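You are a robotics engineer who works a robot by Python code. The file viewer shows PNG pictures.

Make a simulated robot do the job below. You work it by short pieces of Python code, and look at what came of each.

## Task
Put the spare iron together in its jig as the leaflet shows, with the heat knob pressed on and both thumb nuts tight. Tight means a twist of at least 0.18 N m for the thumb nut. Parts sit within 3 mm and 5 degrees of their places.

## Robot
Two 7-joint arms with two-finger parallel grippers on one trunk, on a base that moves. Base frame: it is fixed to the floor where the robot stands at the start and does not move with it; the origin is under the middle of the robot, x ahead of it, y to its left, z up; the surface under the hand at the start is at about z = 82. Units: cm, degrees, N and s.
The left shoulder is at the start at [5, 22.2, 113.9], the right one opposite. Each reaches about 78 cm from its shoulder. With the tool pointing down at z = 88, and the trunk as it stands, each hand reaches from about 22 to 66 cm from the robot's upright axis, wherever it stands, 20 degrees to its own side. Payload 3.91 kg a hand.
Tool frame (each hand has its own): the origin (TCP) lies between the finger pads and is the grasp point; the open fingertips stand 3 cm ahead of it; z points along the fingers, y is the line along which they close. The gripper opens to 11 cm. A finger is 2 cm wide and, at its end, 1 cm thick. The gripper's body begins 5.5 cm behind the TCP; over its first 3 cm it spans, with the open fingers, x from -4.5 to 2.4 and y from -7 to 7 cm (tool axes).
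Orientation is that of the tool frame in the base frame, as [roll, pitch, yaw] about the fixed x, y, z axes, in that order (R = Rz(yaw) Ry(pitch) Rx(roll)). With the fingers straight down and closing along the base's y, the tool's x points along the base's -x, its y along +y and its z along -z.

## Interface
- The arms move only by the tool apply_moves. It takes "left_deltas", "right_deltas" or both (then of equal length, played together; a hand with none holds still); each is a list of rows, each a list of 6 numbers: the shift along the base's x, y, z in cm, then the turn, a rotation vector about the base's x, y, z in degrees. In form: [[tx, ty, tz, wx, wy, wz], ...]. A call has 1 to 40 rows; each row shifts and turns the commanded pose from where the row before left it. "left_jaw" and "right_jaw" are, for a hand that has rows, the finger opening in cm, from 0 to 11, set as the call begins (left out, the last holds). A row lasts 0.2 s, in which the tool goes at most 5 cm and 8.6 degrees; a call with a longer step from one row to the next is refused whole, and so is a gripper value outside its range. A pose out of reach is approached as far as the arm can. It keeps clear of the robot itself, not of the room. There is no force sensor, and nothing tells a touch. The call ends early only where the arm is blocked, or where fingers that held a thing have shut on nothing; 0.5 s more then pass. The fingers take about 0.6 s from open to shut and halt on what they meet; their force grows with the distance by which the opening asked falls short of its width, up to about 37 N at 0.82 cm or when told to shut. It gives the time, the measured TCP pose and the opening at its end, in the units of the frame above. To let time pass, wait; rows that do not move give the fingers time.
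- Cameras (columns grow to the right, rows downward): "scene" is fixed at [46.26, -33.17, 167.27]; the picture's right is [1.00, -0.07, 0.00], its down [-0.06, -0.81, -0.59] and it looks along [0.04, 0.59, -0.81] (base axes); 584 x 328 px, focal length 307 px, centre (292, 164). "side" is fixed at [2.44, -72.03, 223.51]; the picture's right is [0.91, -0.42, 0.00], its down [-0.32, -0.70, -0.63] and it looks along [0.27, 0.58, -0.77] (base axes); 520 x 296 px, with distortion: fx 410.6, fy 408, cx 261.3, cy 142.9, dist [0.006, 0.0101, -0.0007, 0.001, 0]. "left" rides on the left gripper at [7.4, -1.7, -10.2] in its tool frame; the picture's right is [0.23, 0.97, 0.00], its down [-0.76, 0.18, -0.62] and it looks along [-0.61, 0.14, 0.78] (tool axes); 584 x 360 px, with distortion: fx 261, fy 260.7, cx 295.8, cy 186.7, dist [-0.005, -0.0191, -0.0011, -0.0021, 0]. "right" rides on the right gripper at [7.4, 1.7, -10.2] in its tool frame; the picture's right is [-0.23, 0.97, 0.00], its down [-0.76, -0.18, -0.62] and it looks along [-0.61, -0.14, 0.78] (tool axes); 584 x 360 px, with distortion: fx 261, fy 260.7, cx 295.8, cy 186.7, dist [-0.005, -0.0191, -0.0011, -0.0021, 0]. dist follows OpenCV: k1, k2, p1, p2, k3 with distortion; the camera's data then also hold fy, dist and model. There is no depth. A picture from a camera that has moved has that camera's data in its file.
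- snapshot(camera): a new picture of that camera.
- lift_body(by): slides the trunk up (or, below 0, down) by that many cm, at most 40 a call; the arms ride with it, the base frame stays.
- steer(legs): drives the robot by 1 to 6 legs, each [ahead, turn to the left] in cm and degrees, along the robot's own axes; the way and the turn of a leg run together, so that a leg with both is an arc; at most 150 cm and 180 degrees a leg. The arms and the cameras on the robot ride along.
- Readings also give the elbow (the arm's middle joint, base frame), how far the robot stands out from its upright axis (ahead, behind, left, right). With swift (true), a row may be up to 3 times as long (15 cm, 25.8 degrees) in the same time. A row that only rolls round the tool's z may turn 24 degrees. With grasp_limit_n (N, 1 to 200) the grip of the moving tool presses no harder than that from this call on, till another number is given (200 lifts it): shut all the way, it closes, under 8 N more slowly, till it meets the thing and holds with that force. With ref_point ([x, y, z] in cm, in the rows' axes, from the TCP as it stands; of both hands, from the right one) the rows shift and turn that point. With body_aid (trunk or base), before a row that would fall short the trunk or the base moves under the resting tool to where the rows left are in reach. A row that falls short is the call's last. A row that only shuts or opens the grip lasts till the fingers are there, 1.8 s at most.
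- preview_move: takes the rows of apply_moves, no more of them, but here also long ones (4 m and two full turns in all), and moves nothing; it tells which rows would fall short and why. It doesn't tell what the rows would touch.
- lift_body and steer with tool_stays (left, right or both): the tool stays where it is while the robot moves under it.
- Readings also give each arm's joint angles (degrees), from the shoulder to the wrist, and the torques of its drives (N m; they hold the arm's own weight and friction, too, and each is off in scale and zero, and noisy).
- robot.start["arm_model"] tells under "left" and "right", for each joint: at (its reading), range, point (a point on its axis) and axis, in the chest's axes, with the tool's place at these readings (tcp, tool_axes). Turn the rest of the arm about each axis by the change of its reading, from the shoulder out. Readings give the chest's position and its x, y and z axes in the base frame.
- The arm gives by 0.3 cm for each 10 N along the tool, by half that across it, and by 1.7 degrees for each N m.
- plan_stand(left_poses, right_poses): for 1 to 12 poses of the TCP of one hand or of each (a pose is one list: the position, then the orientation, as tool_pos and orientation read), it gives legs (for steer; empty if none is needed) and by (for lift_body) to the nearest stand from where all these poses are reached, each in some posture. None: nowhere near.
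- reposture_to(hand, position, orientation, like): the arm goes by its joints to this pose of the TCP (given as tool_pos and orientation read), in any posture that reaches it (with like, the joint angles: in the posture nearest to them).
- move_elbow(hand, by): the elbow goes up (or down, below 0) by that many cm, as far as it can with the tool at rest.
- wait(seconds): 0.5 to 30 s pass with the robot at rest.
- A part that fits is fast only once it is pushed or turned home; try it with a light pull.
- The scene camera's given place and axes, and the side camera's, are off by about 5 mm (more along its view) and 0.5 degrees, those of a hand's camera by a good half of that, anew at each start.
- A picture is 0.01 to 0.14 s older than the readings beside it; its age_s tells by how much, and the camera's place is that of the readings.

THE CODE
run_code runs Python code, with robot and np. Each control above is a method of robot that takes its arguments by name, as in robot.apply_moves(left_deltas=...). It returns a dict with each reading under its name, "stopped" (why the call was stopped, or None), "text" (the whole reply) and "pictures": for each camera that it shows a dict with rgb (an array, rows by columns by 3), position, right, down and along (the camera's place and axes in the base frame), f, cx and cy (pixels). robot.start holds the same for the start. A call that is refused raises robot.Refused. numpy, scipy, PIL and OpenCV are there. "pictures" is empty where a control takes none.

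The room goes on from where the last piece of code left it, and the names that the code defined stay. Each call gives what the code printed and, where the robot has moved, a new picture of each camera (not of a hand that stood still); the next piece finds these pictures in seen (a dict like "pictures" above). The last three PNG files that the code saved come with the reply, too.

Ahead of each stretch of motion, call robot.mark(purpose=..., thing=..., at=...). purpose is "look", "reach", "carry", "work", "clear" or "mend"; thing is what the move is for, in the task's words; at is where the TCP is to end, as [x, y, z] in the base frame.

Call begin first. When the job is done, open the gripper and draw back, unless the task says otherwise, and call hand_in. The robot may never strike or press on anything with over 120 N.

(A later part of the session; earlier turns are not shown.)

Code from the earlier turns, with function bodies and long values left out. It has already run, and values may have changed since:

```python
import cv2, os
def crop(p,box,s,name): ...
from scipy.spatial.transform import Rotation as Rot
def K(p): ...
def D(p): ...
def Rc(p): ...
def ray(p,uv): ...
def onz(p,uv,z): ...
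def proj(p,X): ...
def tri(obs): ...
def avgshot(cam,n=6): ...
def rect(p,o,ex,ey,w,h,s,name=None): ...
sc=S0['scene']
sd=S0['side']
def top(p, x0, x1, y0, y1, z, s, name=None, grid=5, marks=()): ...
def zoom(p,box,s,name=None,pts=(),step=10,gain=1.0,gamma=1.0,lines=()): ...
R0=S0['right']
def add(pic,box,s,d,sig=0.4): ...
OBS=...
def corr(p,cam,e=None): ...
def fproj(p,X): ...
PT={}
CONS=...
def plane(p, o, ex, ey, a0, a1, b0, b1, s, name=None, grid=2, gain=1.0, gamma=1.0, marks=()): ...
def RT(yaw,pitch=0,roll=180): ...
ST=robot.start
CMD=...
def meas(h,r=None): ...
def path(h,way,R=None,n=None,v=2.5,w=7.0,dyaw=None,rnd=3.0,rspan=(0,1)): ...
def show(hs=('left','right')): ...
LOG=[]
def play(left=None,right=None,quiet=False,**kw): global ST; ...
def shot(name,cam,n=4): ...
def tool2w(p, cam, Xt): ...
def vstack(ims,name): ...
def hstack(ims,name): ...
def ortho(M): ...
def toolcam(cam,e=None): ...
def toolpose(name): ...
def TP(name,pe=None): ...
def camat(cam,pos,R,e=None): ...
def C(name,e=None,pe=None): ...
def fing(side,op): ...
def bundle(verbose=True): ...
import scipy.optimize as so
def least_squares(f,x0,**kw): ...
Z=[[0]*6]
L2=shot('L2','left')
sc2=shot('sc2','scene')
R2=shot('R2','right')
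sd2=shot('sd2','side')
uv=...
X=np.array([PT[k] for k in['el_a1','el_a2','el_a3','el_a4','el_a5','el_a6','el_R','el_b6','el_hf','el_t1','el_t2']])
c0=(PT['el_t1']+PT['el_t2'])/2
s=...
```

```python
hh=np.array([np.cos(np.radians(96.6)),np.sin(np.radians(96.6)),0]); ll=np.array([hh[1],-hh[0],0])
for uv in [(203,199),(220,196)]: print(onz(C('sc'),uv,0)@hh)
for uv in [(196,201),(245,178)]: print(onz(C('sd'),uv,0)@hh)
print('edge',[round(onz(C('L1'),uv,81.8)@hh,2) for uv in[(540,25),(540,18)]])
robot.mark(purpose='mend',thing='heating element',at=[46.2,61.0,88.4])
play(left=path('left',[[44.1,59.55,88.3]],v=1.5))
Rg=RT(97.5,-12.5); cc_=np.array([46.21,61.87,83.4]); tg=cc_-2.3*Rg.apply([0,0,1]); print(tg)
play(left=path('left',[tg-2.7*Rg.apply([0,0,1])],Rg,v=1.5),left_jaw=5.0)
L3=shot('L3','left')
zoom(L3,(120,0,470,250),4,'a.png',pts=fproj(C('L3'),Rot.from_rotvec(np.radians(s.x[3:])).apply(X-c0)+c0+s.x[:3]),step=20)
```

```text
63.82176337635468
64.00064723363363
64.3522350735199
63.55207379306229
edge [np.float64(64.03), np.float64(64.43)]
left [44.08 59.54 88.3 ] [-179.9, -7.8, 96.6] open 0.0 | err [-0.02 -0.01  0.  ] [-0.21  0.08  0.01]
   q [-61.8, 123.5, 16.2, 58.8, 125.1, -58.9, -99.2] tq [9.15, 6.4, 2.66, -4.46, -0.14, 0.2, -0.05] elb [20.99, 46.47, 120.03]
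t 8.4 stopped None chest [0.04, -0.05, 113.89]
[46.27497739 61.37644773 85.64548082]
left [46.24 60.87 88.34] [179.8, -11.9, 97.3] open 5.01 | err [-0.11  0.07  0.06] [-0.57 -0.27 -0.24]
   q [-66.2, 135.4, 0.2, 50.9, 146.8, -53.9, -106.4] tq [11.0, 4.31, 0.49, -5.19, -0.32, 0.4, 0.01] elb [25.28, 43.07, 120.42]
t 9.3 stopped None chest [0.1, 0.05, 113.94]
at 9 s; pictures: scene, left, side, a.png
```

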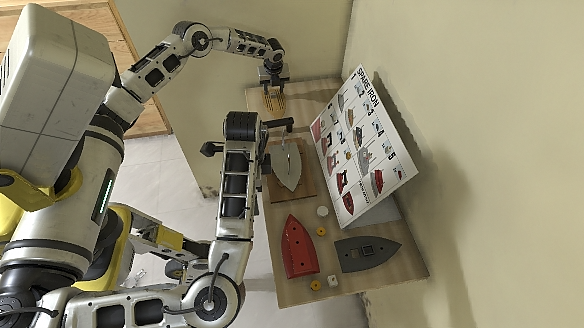

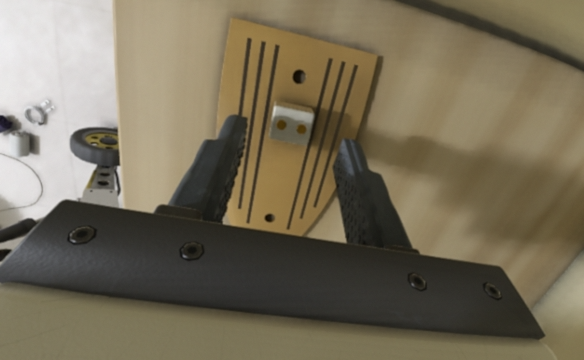

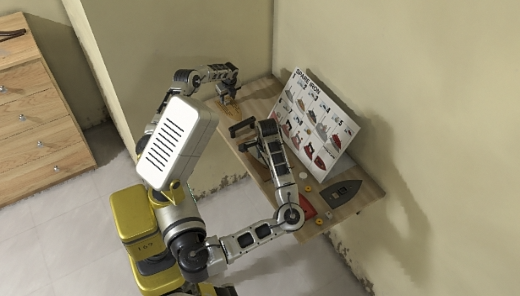

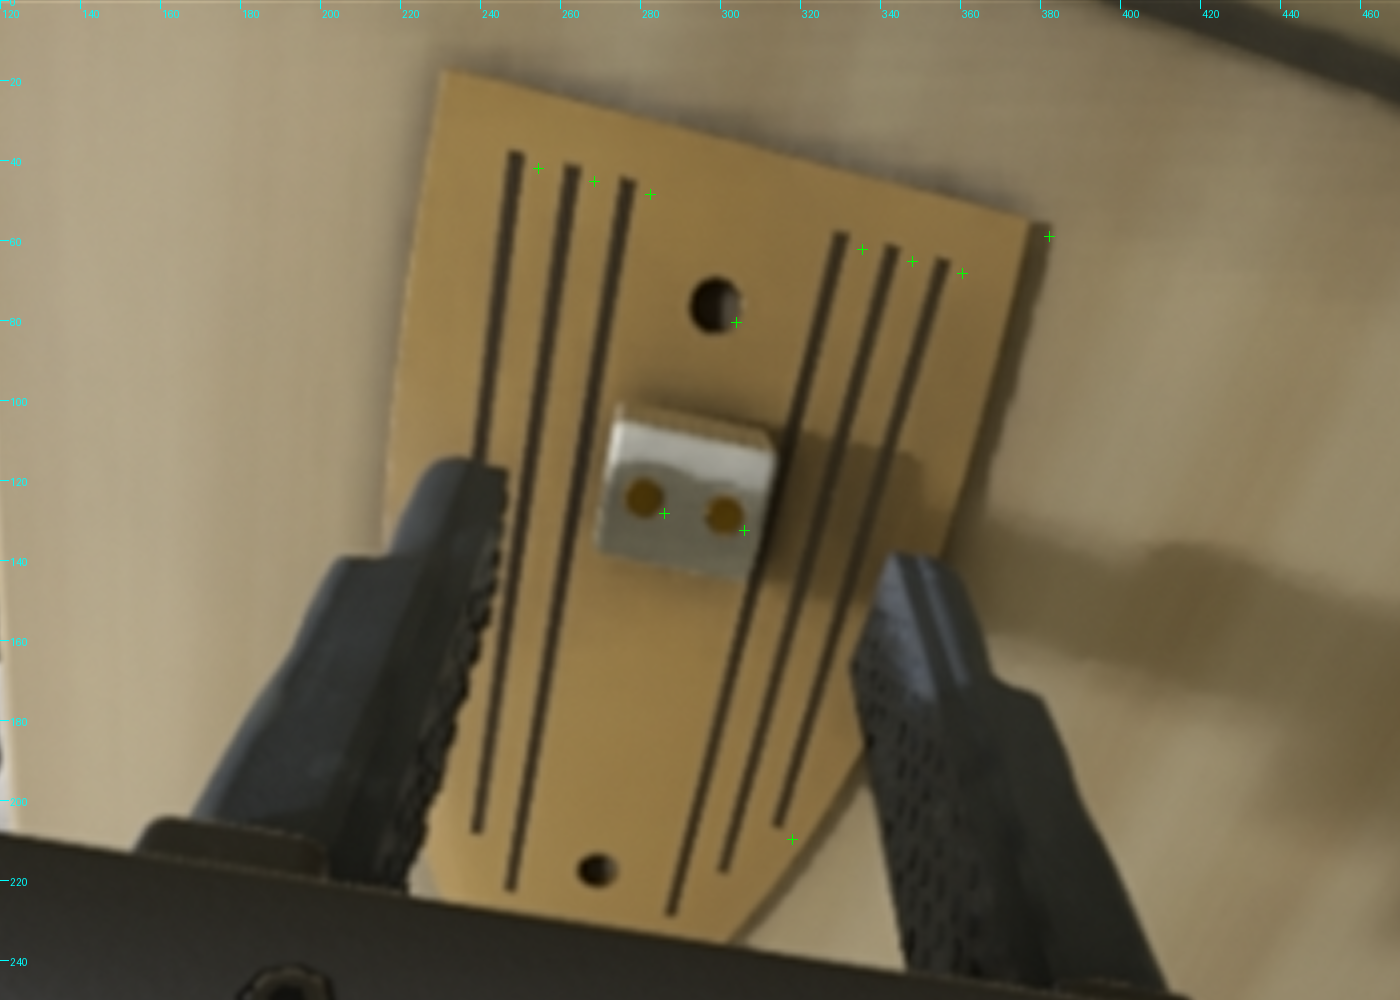

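```python
ELK=['el_a1','el_a2','el_a3','el_a4','el_a5','el_a6','el_R','el_F','el_b2','el_b3','el_b4','el_b5','el_b6','el_hn','el_hf','el_t1','el_t2']
# element model frame: origin rear hole (top face), x to the toe, z up
def mkframe(o,toe):
    ex=(toe-o)*[1,1,0];ex/=np.linalg.norm(ex); return np.array(o),Rot.from_matrix(np.stack([ex,np.cross([0,0,1],ex),[0,0,1]],1))
o_,R_=mkframe(PT['el_R'],PT['el_F'])
EL={k:R_.inv().apply(PT[k]-o_) for k in PT if k.startswith('el_')}
print({k:v.round(2).tolist() for k,v in EL.items()})
def pnp(cams_obs,o,R,prior=None):
    def f(x):
        Rr=Rot.from_rotvec(np.radians(x[3:]))*R
        r=[(fproj(c,o+x[:3]+Rr.apply(Xm))-uv).ravel()/.4 for c,Xm,uv in cams_obs]
        if prior is not None: r.append(x/np.array(prior))
        return np.concatenate(r)
    s=so.least_squares(f,np.zeros(6),method='lm')
    print('pnp rms px %.2f'%(.4*np.sqrt((s.fun**2).mean())),'sd',np.sqrt(np.diag(np.linalg.inv(s.jac.T@s.jac))).round(2))
    return o+s.x[:3],Rot.from_rotvec(np.radians(s.x[3:]))*R
uv=np.array([(516,151),(573,165),(629,178),(842,231),(893,245),(944,258),(717,305),(598,870),(477,834),(510,892),(670,917),(723,873),(777,828),(441,69),(1031,221),(644,497),(725,515)])/4+[120,0]
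eo,eR=pnp([(C('L3'),np.array([EL[k] for k in ELK]),uv)],o_+[2.3,2,0],R_)
print(eo,eR.as_euler('xyz',degrees=True)); bc=eo+eR.apply((EL['el_t1']+EL['el_t2'])/2);print(bc)
Rg=RT(eR.as_euler('xyz',degrees=True)[2]+180,-12.5); tg=np.r_[bc[:2]-.1*hh[:2],83.45]-2.3*Rg.apply([0,0,1]);print(tg,(tg+Rg.apply([9.9,-1.7,-11.5]))@hh)
print(robot.preview_move(left_deltas=path('left',[tg],Rg,v=1.5).tolist())['text'])
```

```text
{'el_F': [10.45, 0.0, 0.01], 'el_R': [0.0, 0.0, 0.0], 'el_hn': [-2.17, -4.34, 0.01], 'el_t1': [2.62, -0.61, 1.91], 'el_t2': [2.63, 0.59, 1.91], 'el_toe': [16.28, 0.22, 0.01], 'el_a1': [-1.4, -3.23, 0.01], 'el_a2': [-1.4, -2.43, 0.02], 'el_a3': [-1.42, -1.62, 0.02], 'el_a4': [-1.4, 1.61, 0.01], 'el_a5': [-1.42, 2.4, 0.01], 'el_a6': [-1.42, 3.2, 0.01], 'el_b1': [8.84, -3.22, 0.02], 'el_b2': [10.06, -2.42, 0.01], 'el_b3': [11.28, -1.62, 0.01], 'el_b4': [11.28, 1.61, 0.01], 'el_b5': [10.06, 2.41, 0.02], 'el_b6': [8.84, 3.22, 0.01], 'el_c1': [1.65, -1.24, 1.86], 'el_c2': [1.59, 1.2, 1.86], 'el_c3': [3.64, 1.18, 1.86], 'el_c4': [3.61, -1.23, 1.86], 'el_hf': [-2.2, 4.32, 0.01]}
pnp rms px 0.20 sd [0.01 0.01 0.03 0.19 0.35 0.07]
[45.53849357 64.59640201 82.26601327] [ -0.14000584   0.18570754 -82.4493993 ]
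[45.87575449 61.99009888 84.17036002]
[45.95266145 61.39726691 85.69548082] 62.85578851206671
left hand would fall short: row 1, 2 (row 1: joint 1 at its end (1 is at the shoulder); short by 1.2 cm and 0.0 degrees; another posture of the arm reaches the last pose; with body_aid the robot looks for a place from which the rows are in reach)
at 9 s; pictures: scene, side
```

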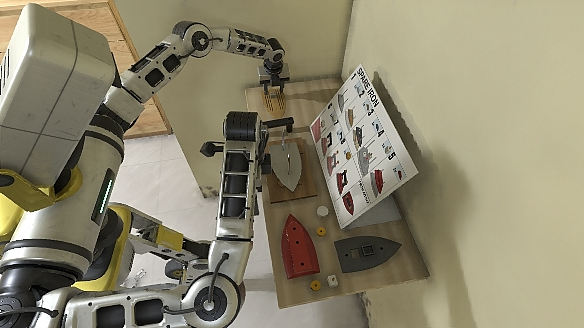

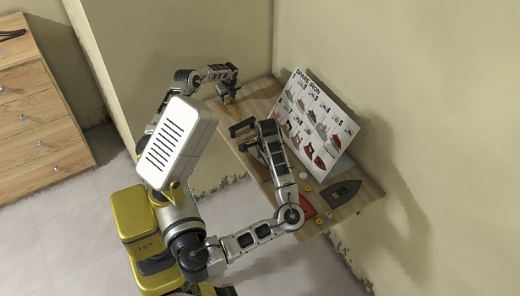

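```python
AM=robot.start['arm_model']
def fk(h,q):
    m=AM[h]; R=np.eye(3); t=np.zeros(3); pts=[]
    for i in range(7):
        a=np.array(m['axis'][i]);a=a/np.linalg.norm(a);p=np.array(m['point'][i]); pts.append(R@p+t)
        Ri=cv2.Rodrigues(a*np.radians(q[i]-m['at'][i]))[0]
        t=R@(p-Ri@p)+t; R=R@Ri
    return R@np.array(m['tcp'])+t,R@ortho(np.array(m['tool_axes']).T),pts
def ik(h,pos,R,stand,q0):
    x,y,hd,z=stand; Rb=Rot.from_euler('z',hd,degrees=True)
    p=Rb.inv().apply(np.array(pos)-[x,y,z]); M=(Rb.inv()*R).as_matrix(); rg=np.array(AM[h]['range'])
    def f(q):
        a,B,_=fk(h,q); mg=np.minimum(q-rg[:,0],rg[:,1]-q)
        return np.r_[(a-p)*10,np.degrees(Rot.from_matrix(B@M.T).as_rotvec())*3,.05*np.maximum(0,25-mg)**1.3]
    s=so.least_squares(f,np.array(q0,float),max_nfev=60); q=s.x
    return q,np.linalg.norm(s.fun[:3])/10,np.minimum(q-rg[:,0],rg[:,1]-q).min(),Rb.apply(fk(h,q)[2][3])+[x,y,z]
print(fk('left',ST['left_joint angles'])[0]+ST['chest position'])
qL=[-50,120,20,70,110,-70,-90];qR=[90,1,-66,85,87,-100,0]
for z in(110,107,105,103):
    print('trunk',z)
    for nm,p,R in[('grasp',tg,Rg),('up',tg+[0,-3,14],Rg),('over',[48.6,29.8,100],Rg),('down',[48.6,29.8,87.5],Rg)]:
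        q,e,m,el=ik('left',p,R,(0,0,0,z),qL);print('  ',nm,q.round(),round(e,2),round(m),el.round())
    q,e,m,el=ik('right',[40,4.9,106.8],RT(180),(0,0,0,z),qR[:6]+[83]);print('   R',q.round(),round(e,2),round(m),el.round())
for stand in[(12,2.5,22,105),(15,3,22,105),(15,3,22,110),(16,4,28,108)]:
    print(stand)
    for nm,p,R,j in[('handle',[46,42.7,88.5],RT(189.4),0),('h over',[48.9,27.8,103],RT(96.6),-90),('h down',[48.9,27.8,94],RT(96.6),-90)]:
        q,e,m,el=ik('left',p,R,stand,qL[:6]+[j]);print('  L',nm,q.round(),round(e,2),round(m),el.round())
    for nm,p,R,j in[('plate',[70.3,-4.3,85.3],RT(6.6),-130),('over',[49,26.5,100],RT(-83.4),0),('down',[49,26.5,87.5],RT(-83.4),0),('thermo',[58.7,-11.9,86],RT(-83),0),('cover',[50.4,-2,86],RT(97.6),160),('nutR',[48.3,33,99],RT(-83),0),('nutB',[54,-12.7,85],RT(-83),0)]:
        q,e,m,el=ik('right',p,R,stand,qR[:6]+[j]);print('  R',nm,q.round(),round(e,2),round(m),el.round())
```

```text
[46.22981235 60.85412934 88.45983261]
trunk 110
   grasp [ -65.  131.    8.   51.  135.  -58. -103.] 0.02 1 [ 24.  44. 117.]
   up [-45. 125.  23.  58. 113. -80. -94.] 0.0 21 [ 19.  46. 121.]
   over [-54. 139.  51.  87. 109. -88. -47.] 0.01 8 [ 25.  40. 123.]
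   down [-62. 143.  39.  89. 106. -68. -43.] 0.01 4 [ 28.  39. 120.]
   R [120.   4. -98.  81. 121. -90.  75.] 0.0 25 [ 31. -22. 125.]
trunk 107
   grasp [ -60.  130.    9.   52.  131.  -62. -102.] 0.02 6 [ 23.  45. 115.]
   up [-44. 125.  28.  56. 110. -86. -95.] 0.0 22 [ 19.  46. 119.]
   over [-52. 139.  54.  85. 109. -93. -48.] 0.01 8 [ 24.  40. 121.]
   down [-60. 142.  41.  90. 107. -73. -43.] 0.01 5 [ 27.  39. 118.]
   R [ 127.    3. -102.   78.  128.  -90.   71.] 0.0 25 [ 29. -22. 125.]
trunk 105
   grasp [ -57.  129.   10.   52.  129.  -64. -101.] 0.01 9 [ 22.  45. 114.]
   up [-44. 126.  32.  53. 108. -90. -96.] 0.0 21 [ 19.  46. 117.]
   over [-51. 140.  55.  84. 110. -95. -49.] 0.01 7 [ 24.  40. 119.]
   down [-58. 141.  43.  90. 107. -76. -44.] 0.01 6 [ 26.  40. 116.]
   R [ 131.    2. -105.   75.  133.  -90.   68.] 0.0 25 [ 28. -21. 124.]
trunk 103
   grasp [ -55.  129.   12.   52.  127.  -68. -101.] 0.01 11 [ 22.  45. 112.]
   up [-44. 127.  34.  51. 107. -92. -98.] 0.0 20 [ 19.  45. 115.]
   over [-50. 140.  56.  82. 111. -98. -50.] 0.01 7 [ 24.  40. 118.]
   down [-57. 140.  45.  90. 108. -79. -45.] 0.01 7 [ 26.  40. 115.]
   R [ 135.    0. -108.   72.  138.  -91.   64.] 0.0 23 [ 26. -20. 124.]
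(12, 2.5, 22, 105)
  L handle [-55. 139.  45.  97. 115. -69.  28.] 0.01 8 [ 20.  50. 117.]
  L h over [-55. 154.  74.  91. 121. -91. -46.] 0.02 -7 [ 25.  44. 121.]
  L h down [-59. 153.  65.  98. 116. -77. -43.] 0.02 -6 [ 26.  45. 118.]
  R plate [  88.   47.  -88.   82.   89.  -90. -130.] 0.0 25 [ 53. -27. 104.]
  R over [115.  -4. -97.  67. 116. -92.  -4.] 0.0 19 [ 48.  -2. 117.]
  R down [ 93.  -2. -90.  74.  93. -90.   2.] 0.0 21 [ 51.  -2. 106.]
  R thermo [ 209.  146. -183.  117.   50. -138.  -49.] 0.11 -39 [ 44. -26.  84.]
  R cover [ 86.  55. -85. 128.  89. -93. 177.] 0.02 -5 [ 51. -31. 104.]
  R nutR [111. -20. -96.  43. 113. -95. -12.] 0.02 3 [ 44.   5. 114.]
  R nutB [ 82.  77. -84. 128.  88. -90. -24.] 0.0 16 [ 43. -40. 104.]
(15, 3, 22, 105)
  L handle [-51. 134.  43. 105. 112. -68.  31.] 0.01 13 [ 20.  51. 117.]
  L h over [-52. 150.  74.  98. 122. -90. -41.] 0.01 -3 [ 26.  46. 121.]
  L h down [-57. 150.  65. 106. 116. -76. -39.] 0.01 -3 [ 28.  46. 119.]
  R plate [  88.   52.  -88.   91.   89.  -90. -125.] 0.0 25 [ 55. -29. 104.]
  R over [115.  -3. -95.  74. 116. -91.   2.] 0.0 20 [ 51.  -2. 118.]
  R down [ 93.  -2. -90.  81.  93. -90.   8.] 0.0 21 [ 54.  -2. 106.]
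  R thermo [ 205.  141. -184.  124.   59. -136.  -40.] 0.12 -37 [ 46. -29.  85.]
  R cover [ 85.  56. -84. 134.  89. -93. 183.] 0.03 -11 [ 54. -31. 104.]
  R nutR [112. -18. -94.  52. 113. -94.  -5.] 0.01 5 [ 48.   4. 115.]
  R nutB [ 79.  81. -81. 135.  88. -90. -21.] 0.01 9 [ 45. -40. 104.]
(15, 3, 22, 110)
  L handle [-55. 137.  38. 105. 110. -60.  32.] 0.01 10 [ 22.  51. 122.]
  L h over [-55. 150.  69. 103. 119. -82. -40.] 0.01 -3 [ 27.  46. 125.]
  L h down [-60. 151.  60. 108. 112. -69. -37.] 0.02 -4 [ 29.  46. 122.]
  R plate [  74.   50.  -77.   90.   80.  -90. -126.] 0.0 25 [ 54. -28. 105.]
  R over [106.  -2. -92.  78. 106. -91.   6.] 0.0 21 [ 53.  -2. 118.]
  R down [ 84.  -2. -90.  80.  84. -89.   8.] 0.0 21 [ 54.  -2. 107.]
  R thermo [ 58.  73. -65. 123.  80. -90. -27.] 0.0 21 [ 47. -38. 105.]
  R cover [  50.   50.  -58.  134.   71. -106.  178.] 0.02 -6 [ 51. -30.  98.]
  R nutR [103. -17. -92.  57. 104. -92.  -1.] 0.01 6 [ 49.   4. 116.]
  R nutB [ 51.  79. -63. 133.  77. -87. -22.] 0.01 11 [ 45. -40. 106.]
(16, 4, 28, 108)
  L handle [-58. 143.  46. 103. 111. -64.  32.] 0.01 4 [ 21.  51. 120.]
  L h over [-56. 157.  75.  98. 121. -85. -42.] 0.02 -10 [ 26.  46. 123.]
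  L h down [-62. 158.  66. 104. 113. -73. -38.] 0.02 -11 [ 28.  46. 121.]
  R plate [ 213.  158. -178.  101.   25. -133. -155.] 0.08 -43 [ 51. -15.  86.]
  R over [110.   7. -93.  87. 110. -90.  12.] 0.0 25 [ 56.  -1. 118.]
  R down [ 87.   7. -90.  91.  87. -90.  15.] 0.0 25 [ 58.  -1. 107.]
  R thermo [ 55.  88. -62. 131.  85. -86. -27.] 0.0 13 [ 47. -38. 107.]
  R cover [  47.   61.  -52.  142.   77. -104.  183.] 0.03 -11 [ 54. -30.  98.]
  R nutR [107.  -6. -93.  69. 108. -91.   6.] 0.0 17 [ 53.   5. 117.]
  R nutB [120. -20. -48. 234.  83. -50. 198.] 0.17 -90 [ 46.   8. 123.]
at 9 s; pictures: none, as the robot has not moved
```

```python
robot.mark(purpose='reach',thing='heating element',at=tg.round(1).tolist())
ST=robot.lift_body(by=-8,tool_stays='both'); print(ST['text']); show()
L4=shot('L4','left',2)
zoom(L4,(120,0,470,250),3,'a.png',pts=fproj(C('L4'),eo+eR.apply([EL[k] for k in ELK])),step=20)
```

```text
clock: 11.2
left_tool_pos: [46.27, 60.84, 88.3]
left_orientation: [179.8, -11.9, 97.3]
left_opening: 5.01
left_joint angles: [-53.8, 136.6, -3.9, 53.0, 145.0, -61.9, -106.9]
left_joint torques: [9.98, 5.94, 0.91, -5.65, -0.25, 0.44, 0.06]
left_elbow: [23.57, 42.91, 117.05]
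right_tool_pos: [39.98, 5.01, 106.88]
right_orientation: [-180.0, 0.0, 179.9]
right_opening: 11.0
right_joint angles: [102.9, -0.4, -66.7, 75.8, 97.8, -115.3, 80.5]
right_joint torques: [10.65, 2.18, 4.68, 0.1, -0.07, 0.26, 0.11]
right_elbow: [33.71, -20.38, 112.95]
trunk travel left (down, up): [-30.1, 18.1]
robot x, y, heading: [-0.22, 0.05, -0.0]
stands out: [52.3, 29.3, 68.0, 29.3]
chest position: [-0.02, 0.05, 105.92]
chest axes: [[1.0, 0.0, 0.0], [0.0, 1.0, 0.0], [0.0, 0.0, 1.0]]
left [46.27 60.84 88.3 ] [179.8, -11.9, 97.3] open 5.01 | err [-0.08  0.04  0.02] [-0.57 -0.27 -0.24]
   q [-53.8, 136.6, -3.9, 53.0, 145.0, -61.9, -106.9] tq [9.98, 5.94, 0.91, -5.65, -0.25, 0.44, 0.06] elb [23.57, 42.91, 117.05]
right [ 39.98   5.01 106.88] [-180.0, 0.0, 179.9] open 11.0 | err [-0.06  0.09  0.05] [ 0.   0.1 -0.1]
   q [102.9, -0.4, -66.7, 75.8, 97.8, -115.3, 80.5] tq [10.65, 2.18, 4.68, 0.1, -0.07, 0.26, 0.11] elb [33.71, -20.38, 112.95]
t 11.2 stopped None chest [-0.02, 0.05, 105.92]
at 11 s; pictures: scene, side, a.png
```

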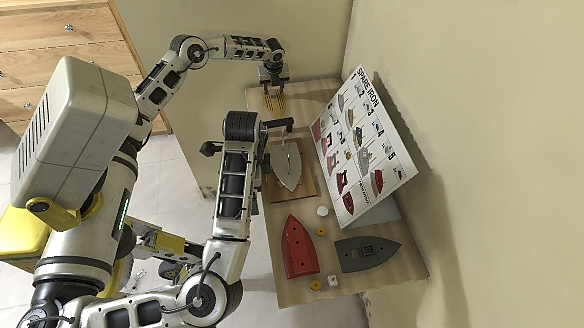

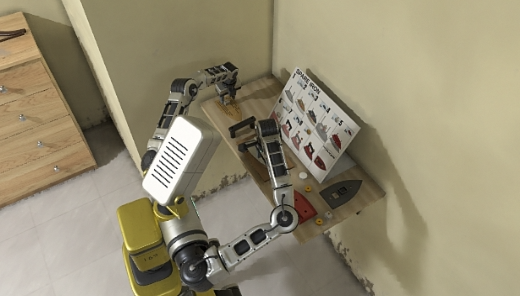

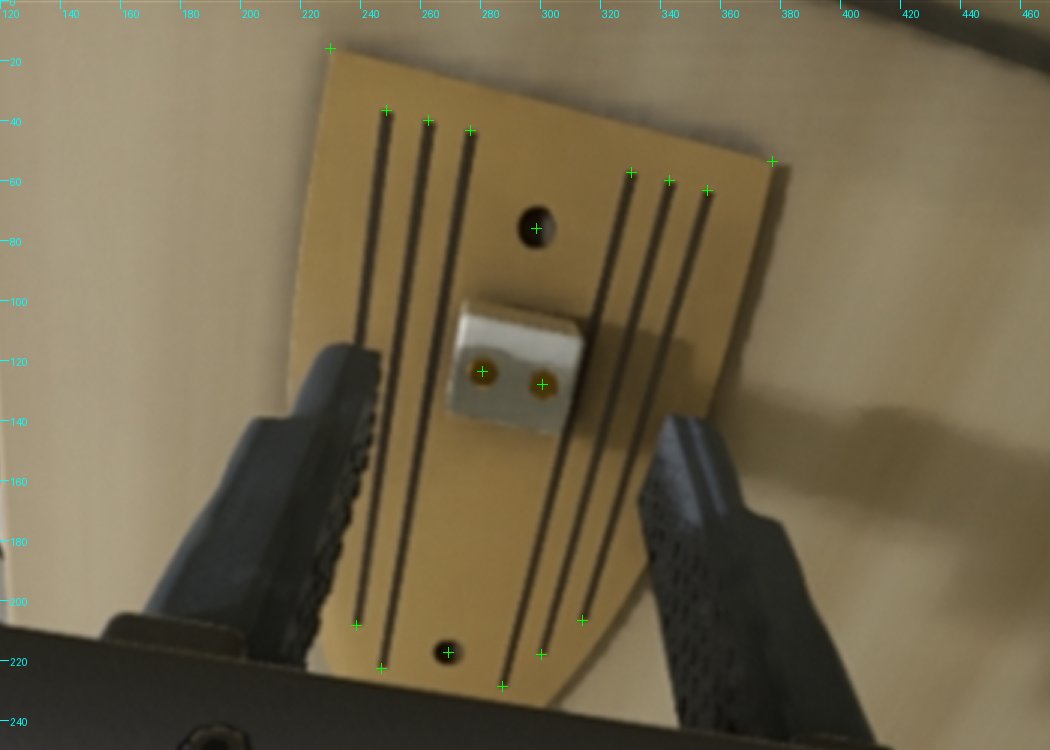

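```python
def sync(h): CMD[h]=list(meas(h))
def err(h): return meas(h)[0]-CMD[h][0]
sync('left');sync('right')
play(left=path('left',[tg],Rg,v=1.2))
if np.abs(err('left')).max()<.3:
    play(left=Z,left_jaw=0,grasp_limit_n=25)
L5=shot('L5','left')
zoom(L5,(170,0,440,250),5,'a.png',pts=fproj(C('L5'),eo+eR.apply([EL[k] for k in ELK])),step=20)
```

```text
left [45.85 61.34 85.62] [-179.6, -12.5, 97.7] open 5.01 | err [-0.1  -0.06 -0.08] [-0.05  0.39  0.24]
   q [-58.0, 132.5, 3.9, 52.3, 136.7, -61.4, -103.4] tq [10.57, 6.09, 1.18, -5.0, -0.38, 0.41, 0.08] elb [23.33, 44.0, 114.88]
t 12.5 stopped None chest [0.05, -0.06, 106.11]
left [45.83 61.35 85.64] [-179.6, -12.5, 97.7] open 2.33 | err [-0.12 -0.05 -0.06] [-0.05  0.39  0.24]
   q [-57.9, 132.5, 3.8, 52.4, 136.7, -61.4, -103.4] tq [10.73, 5.84, 1.22, -5.01, -0.31, 0.38, 0.03] elb [23.33, 44.0, 114.88]
t 13.9 stopped None chest [0.04, -0.06, 106.11]
at 14 s; pictures: scene, left, side, a.png
```

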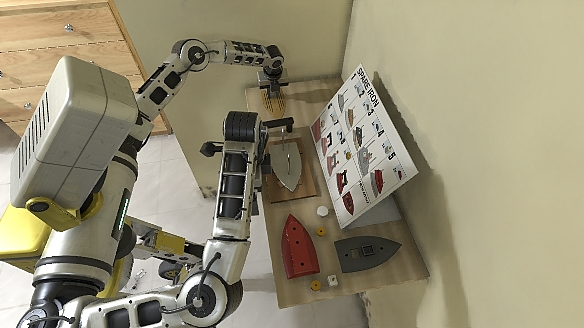

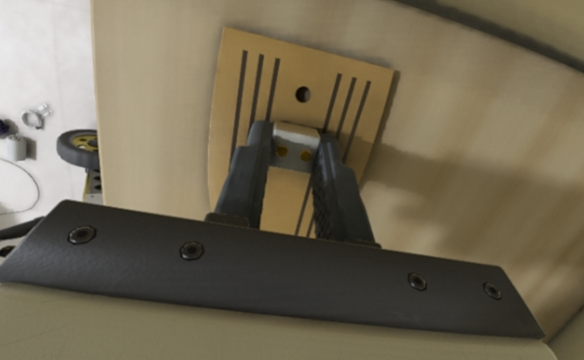

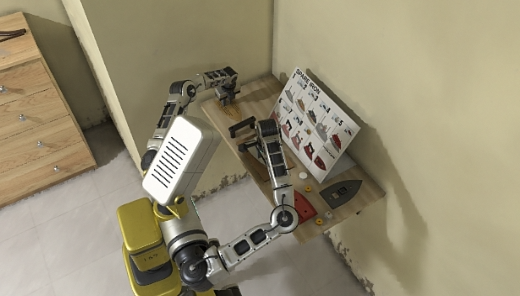

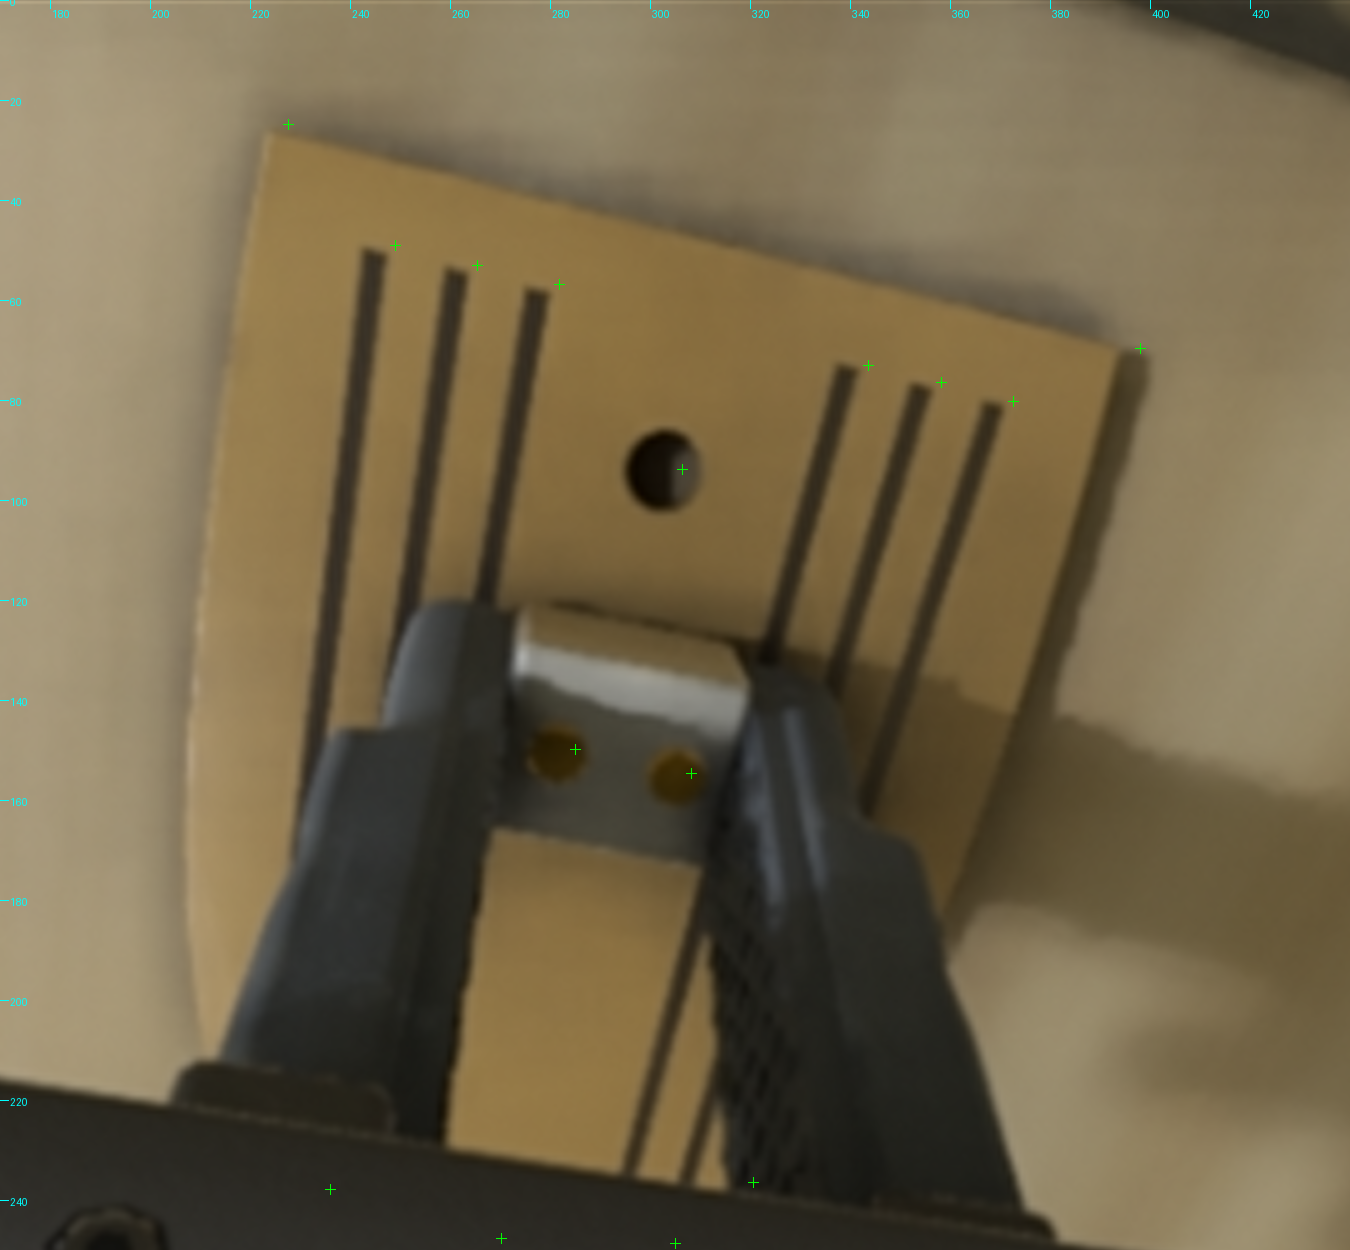

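```python
K5=['el_a1','el_a2','el_a3','el_a4','el_a5','el_a6','el_R','el_hn','el_hf','el_t1','el_t2']
uv5=np.array([(375,249),(458,269),(538,288),(848,365),(922,383),(995,401),(664,470),(267,131),(1121,349),(557,755),(678,777)])/5+[170,0]
eo5,eR5=pnp([(C('L5'),np.array([EL[k] for k in K5]),uv5)],eo,eR,prior=[1,1,1,.3,.3,3])
print(eo5,eR5.as_euler('xyz',degrees=True))
def inhand(name,o,R):
    p,Rt=TP(name); return Rt.inv().apply(o-p),Rt.inv()*R
def toolfor(G,o,R):
    Rt=R*G[1].inv(); return o-Rt.apply(G[0]),Rt
G=inhand('L5',eo5,eR5)
so_,sR_=mkframe(PT['sR_t'],PT['sF_t'])
p,R=toolfor(G,so_+[0,0,1.2],sR_);print(p,R.as_euler('xyz',degrees=True))
rows=path('left',[CMD['left'][0]*[1,1,0]+[0,-1.5,100.3],p+[-.3,3,1.0],p],R,v=3,rnd=7)
print(len(rows),robot.preview_move(left_deltas=rows.tolist())['text'])
print(np.cumsum(rows[:,:3],0).round(1)[:12])
```

```text
pnp rms px 0.21 sd [0.01 0.01 0.03 0.29 0.24 0.11]
[45.36870218 64.50698754 82.27183025] [ -0.28448929   0.18314774 -82.09165542]
[48.61693941 29.75714583 99.21692098] [-179.89796474  -12.27564008   96.46945998]
18 every row is in reach
[[  0.   -0.    0.5]
 [  0.   -0.2   1.9]
 [  0.   -0.4   4.2]
 [  0.   -0.7   7.1]
 [  0.   -1.2   9.9]
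 [  0.1  -2.6  12.4]
 [  0.3  -4.9  14. ]
 [  0.5  -7.7  14.5]
 [  0.8 -10.5  14.6]
 [  1.  -13.3  14.6]
 [  1.3 -16.2  14.6]
 [  1.5 -19.   14.6]]
at 14 s; pictures: scene, side
```

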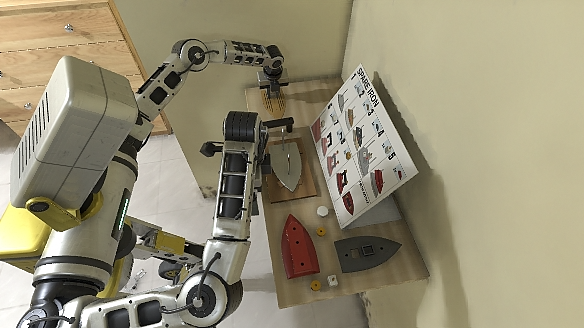

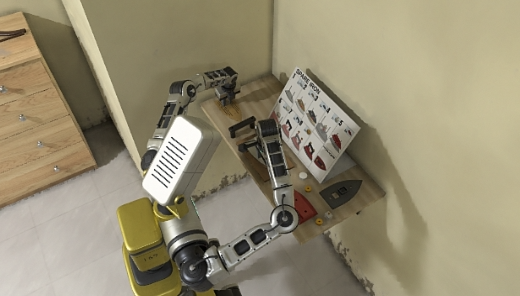

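```python
robot.mark(purpose='carry',thing='heating element',at=[48.6,29.8,87.5])
play(left=rows)
L6=shot('L6','left');R6=shot('R6','right');sc6=shot('sc6','scene')
def held(name,G):
    p,Rt=TP(name); return p+Rt.apply(G[0]),Rt*G[1]
o6,R6_=held('L6',G)
zoom(L6,(170,0,440,250),5,'a.png',pts=fproj(C('L6'),list(o6+R6_.apply([EL[k] for k in ELK]))+[PT['sR_t'],PT['sole_hn'],PT['sole_hf'],PT['jig_hn'],PT['jig_hf'],PT['h_n'],PT['h_f']]),step=20)
zoom(R6,(380,60,584,220),7,'b.png',pts=fproj(C('R6'),list(o6+R6_.apply([EL[k] for k in EL]))+[PT['sF_t'],PT['sF_b']]),step=20)
```

```text
left [48.6  29.62 99.22] [-179.5, -12.4, 96.7] open 2.33 | err [-0.02 -0.14  0.  ] [0.08 0.4  0.32]
   q [-47.5, 142.5, 46.1, 85.2, 114.6, -88.4, -50.6] tq [11.32, 2.89, 4.36, -3.85, -0.22, 0.02, -0.02] elb [24.2, 38.93, 121.62]
t 18.0 stopped None chest [0.04, -0.06, 106.12]
at 18 s; pictures: scene, left, side, a.png, b.png
```

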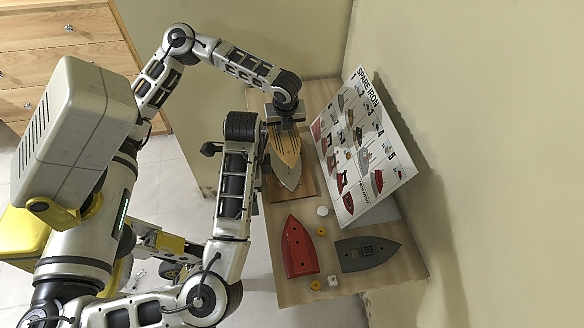

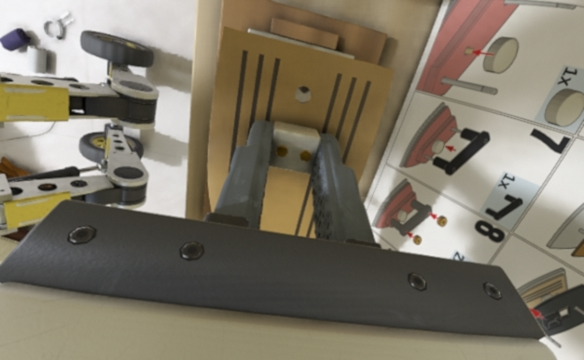

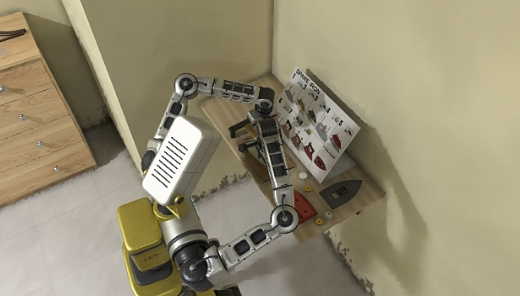

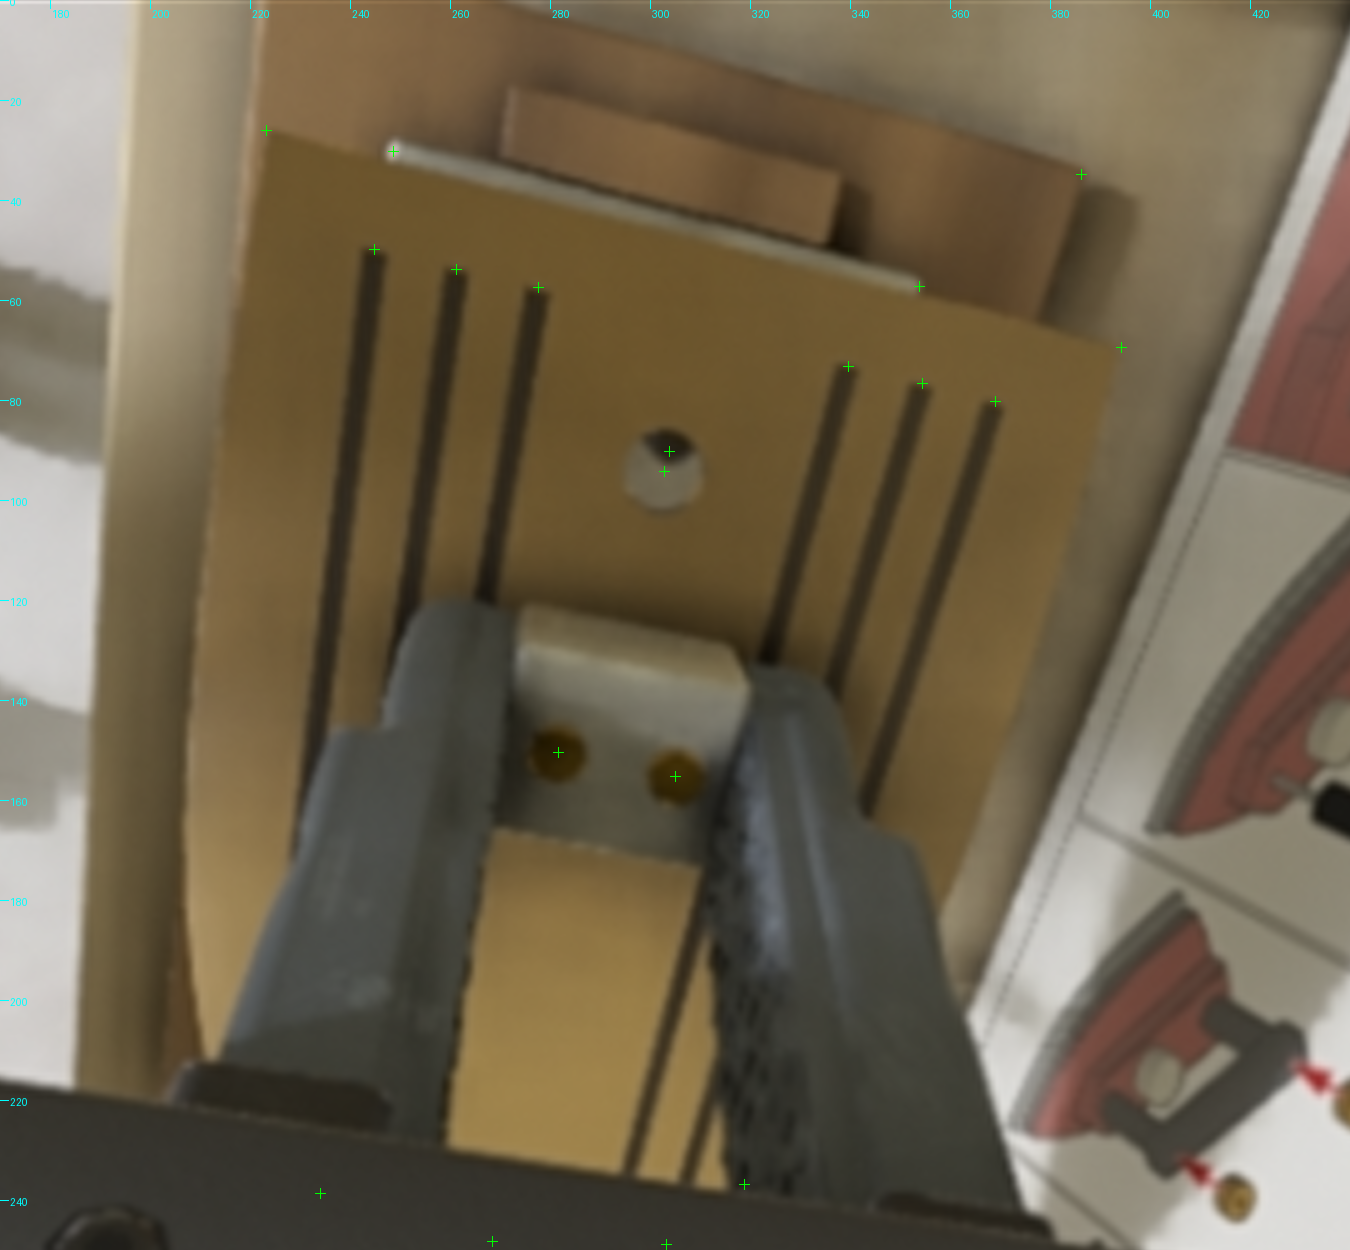

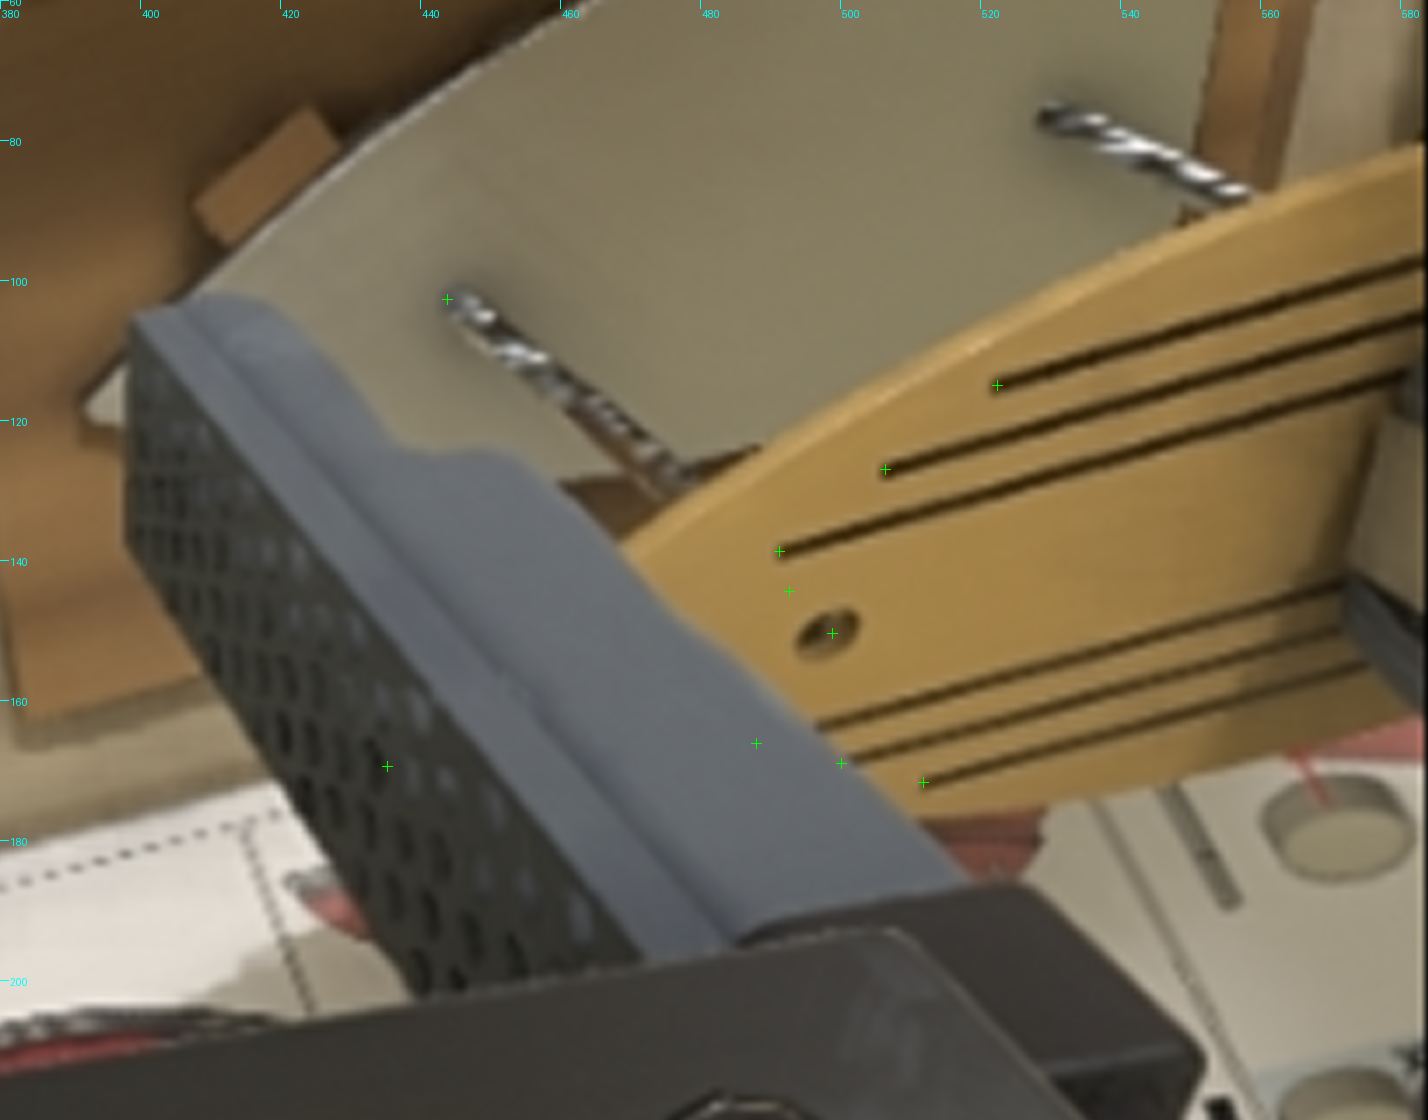

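```python
add('L6',(170,0),5,dict(sole_hn=(393,148,.7),sole_hf=(921,285,.7),jig_hf=(1081,173,.7),sR_t=(669,439,.7)))
add('R6',(380,60),7,dict(sF_b=(453,301,.7),sR_b=(1050,117,.7),sole_toe=(79,414),jig_tf=(19,722,.7)))
add('R6',(380,60),7,dict(e6_F=(827,634),e6_b1=(994,388),e6_b2=(881,472),e6_b3=(776,554),e6_b6=(921,785)))
add('L6',(170,0),5,{k.replace('el_','e6_'):tuple((u-[170,0])*5+[-1,0]) for k,u in zip(K5,uv5)})
def rigid(pre,model,mpre,sig=.02):
    def c(d):
        ks=[k for k in d if k.startswith(pre)]; A=np.array([model[mpre+k[len(pre):]] for k in ks]);B=np.array([d[k] for k in ks])
        A=A-A.mean(0);B=B-B.mean(0);u,s,vt=np.linalg.svd(B.T@A);M=u@np.diag([1,1,np.linalg.det(u@vt)])@vt
        return ((B-A@M.T)/sig).ravel()
    return c
for o in OBS:
    if o[1].startswith('e6_'): PT[o[1]]=o6+R6_.apply(EL['el_'+o[1][3:]])
CONS.append(rigid('e6_',EL,'el_'))
bundle(['e6_F','e6_R','s','el_F','el_R'])
print('rear',PT['sR_t']-PT['e6_R'],'front',PT['sF_t']-PT['e6_F'])
zoom(L6,(285,75,325,110),16,'a.png',gain=1.5,pts=fproj(C('L6'),[PT['sR_t'],PT['sR_b']]))
ex=PT['lf_r']-PT['lf_l'];ex/=np.linalg.norm(ex); ey=ll*np.cos(np.radians(60))+[0,0,np.sin(np.radians(60))]
plane(C('L6'),PT['lf_l'],ex,ey,0,30,0,26,45,'b.png',grid=0)
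```

```text
L0 rms 0.23 [ 0.03  0.02  0.02  0.   -0.03 -0.02] []
R0 rms 0.20 [-0.01  0.04 -0.01 -0.    0.01  0.02] []
sc rms 0.25  []
sd rms 0.50  []
L1 rms 0.06 [-0.02 -0.01 -0.    0.    0.01  0.  ] []
L6 rms 0.14 [ 0.01 -0.03  0.01  0.01  0.    0.01] []
R6 rms 0.11 [-0.01 -0.   -0.01 -0.01  0.    0.  ] []
tool obs rms 0.41
left [ 0.19  0.02  0.63 -0.18 -0.11  0.06] [0.03 0.08 0.12 0.13 0.09 0.06]
right [-0.11  0.18  0.23  0.    0.11 -0.17] [0.03 0.08 0.12 0.14 0.1  0.06]
scene [ 0.02  0.35 -0.58 -0.35  0.17  0.02] [0.36 0.37 0.32 0.2  0.2  0.17]
side [ 0.1   0.09 -0.6  -0.12  0.   -0.05] [0.45 0.46 0.56 0.15 0.15 0.16]
e6_F [49.44 22.43 95.81] [0.06 0.06 0.15]
e6_R [48.17 32.81 95.83] [0.05 0.06 0.14]
el_F [44.58 52.14 82.26] [0.06 0.06 0.15]
el_R [43.39 62.52 82.25] [0.06 0.07 0.16]
sF_b [49.47 22.64 83.74] [0.07 0.06 0.16]
sF_t [49.47 22.64 94.66] [0.07 0.06 0.15]
sR_b [48.24 33.02 83.74] [0.06 0.06 0.16]
sR_t [48.24 33.02 94.66] [0.06 0.06 0.15]
sole_hf [52.76 36.31 83.73] [0.07 0.06 0.16]
sole_hn [43.13 35.14 83.73] [0.06 0.06 0.15]
sole_toe [50.24 15.81 83.73] [0.07 0.06 0.15]
rear [ 0.06964062  0.21010566 -1.16882628] front [ 0.03333849  0.20717725 -1.14926724]
at 18 s; pictures: a.png, b.png
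```

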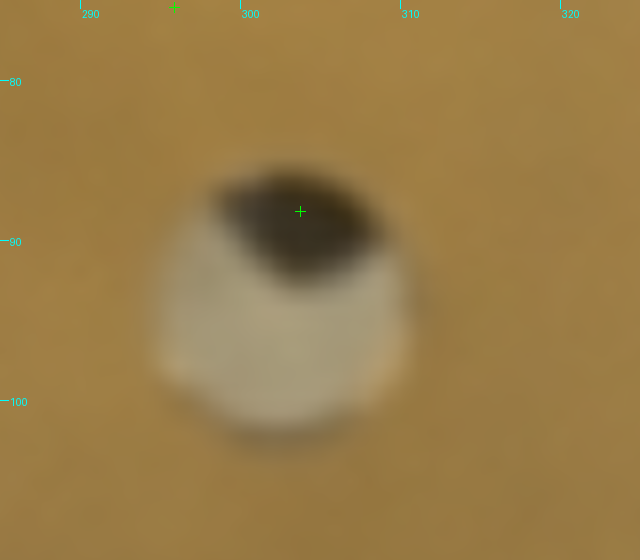

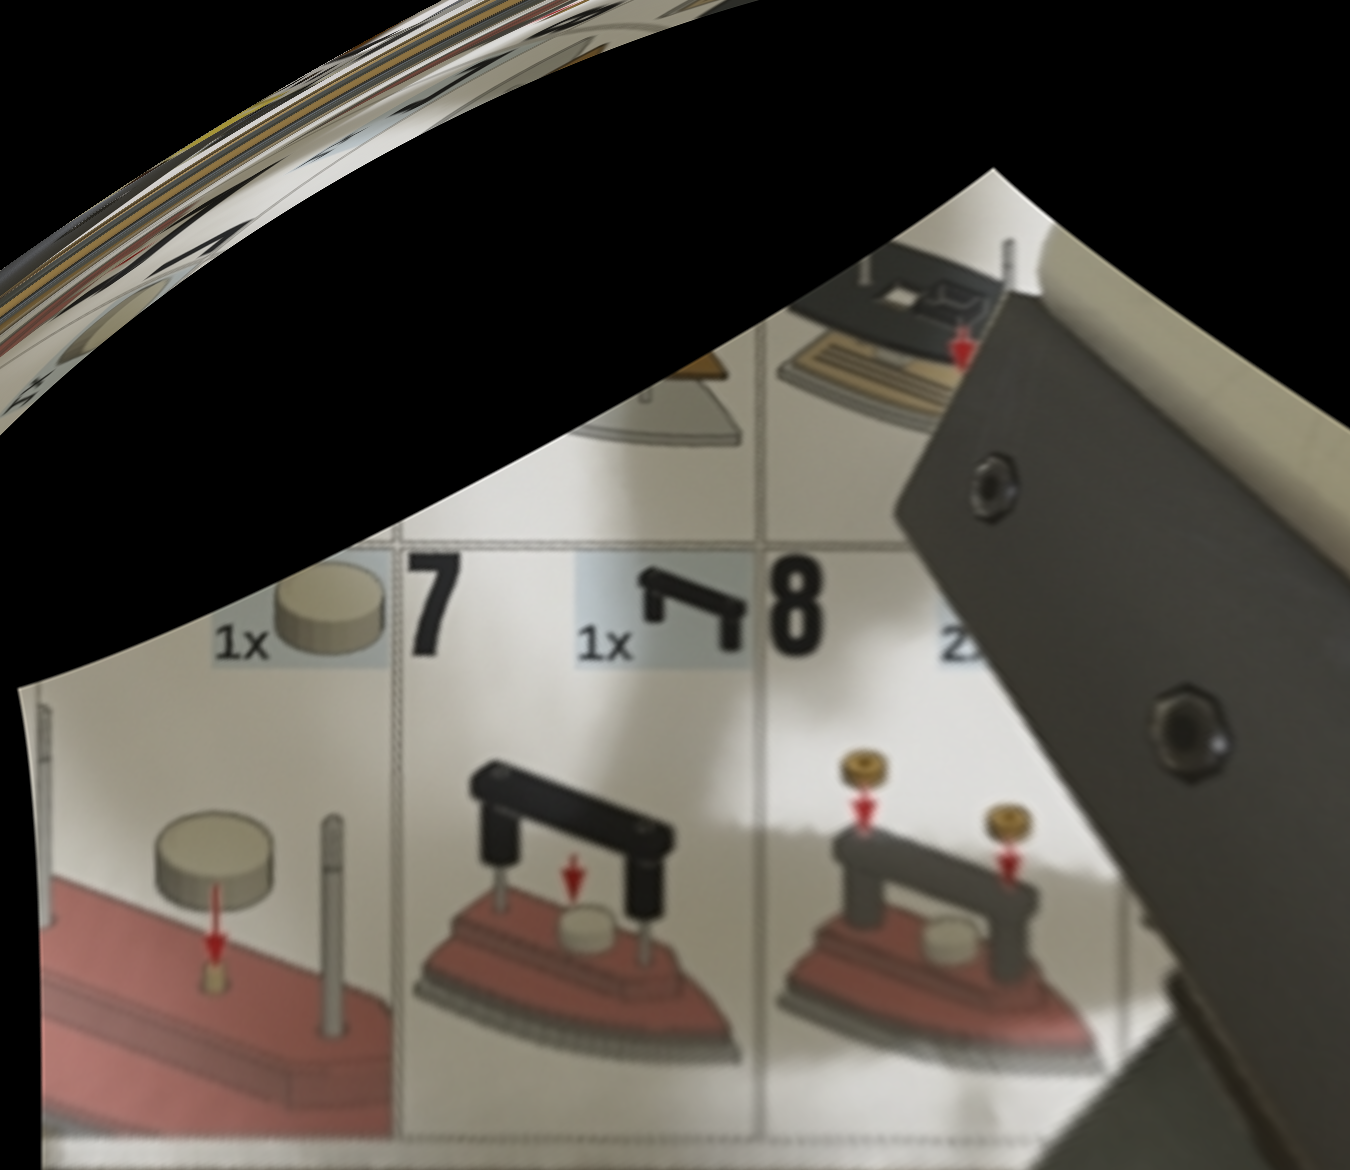

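```python
play(left=[[.06,.21,-.4,0,0,0],[0,0,-.5,0,0,0],[0,0,-.5,0,0,0],[0,0,-.4,0,0,0]])
L7=shot('L7','left',3);R7=shot('R7','right',3)
hstack([zoom(L7,(260,50,350,170),7,gain=1.3),zoom(R7,(450,90,550,210),7)],'a.png')
```

```text
left [48.77 29.8  97.47] [-179.5, -12.4, 96.7] open 2.33 | err [ 0.09 -0.17  0.05] [0.08 0.4  0.32]
   q [-49.0, 142.0, 45.4, 86.0, 113.5, -86.3, -50.1] tq [11.12, 2.83, 4.08, -3.67, -0.31, 0.19, 0.02] elb [24.29, 39.51, 121.09]
t 19.0 stopped None chest [0.05, -0.05, 106.12]
at 19 s; pictures: scene, left, side, a.png
```

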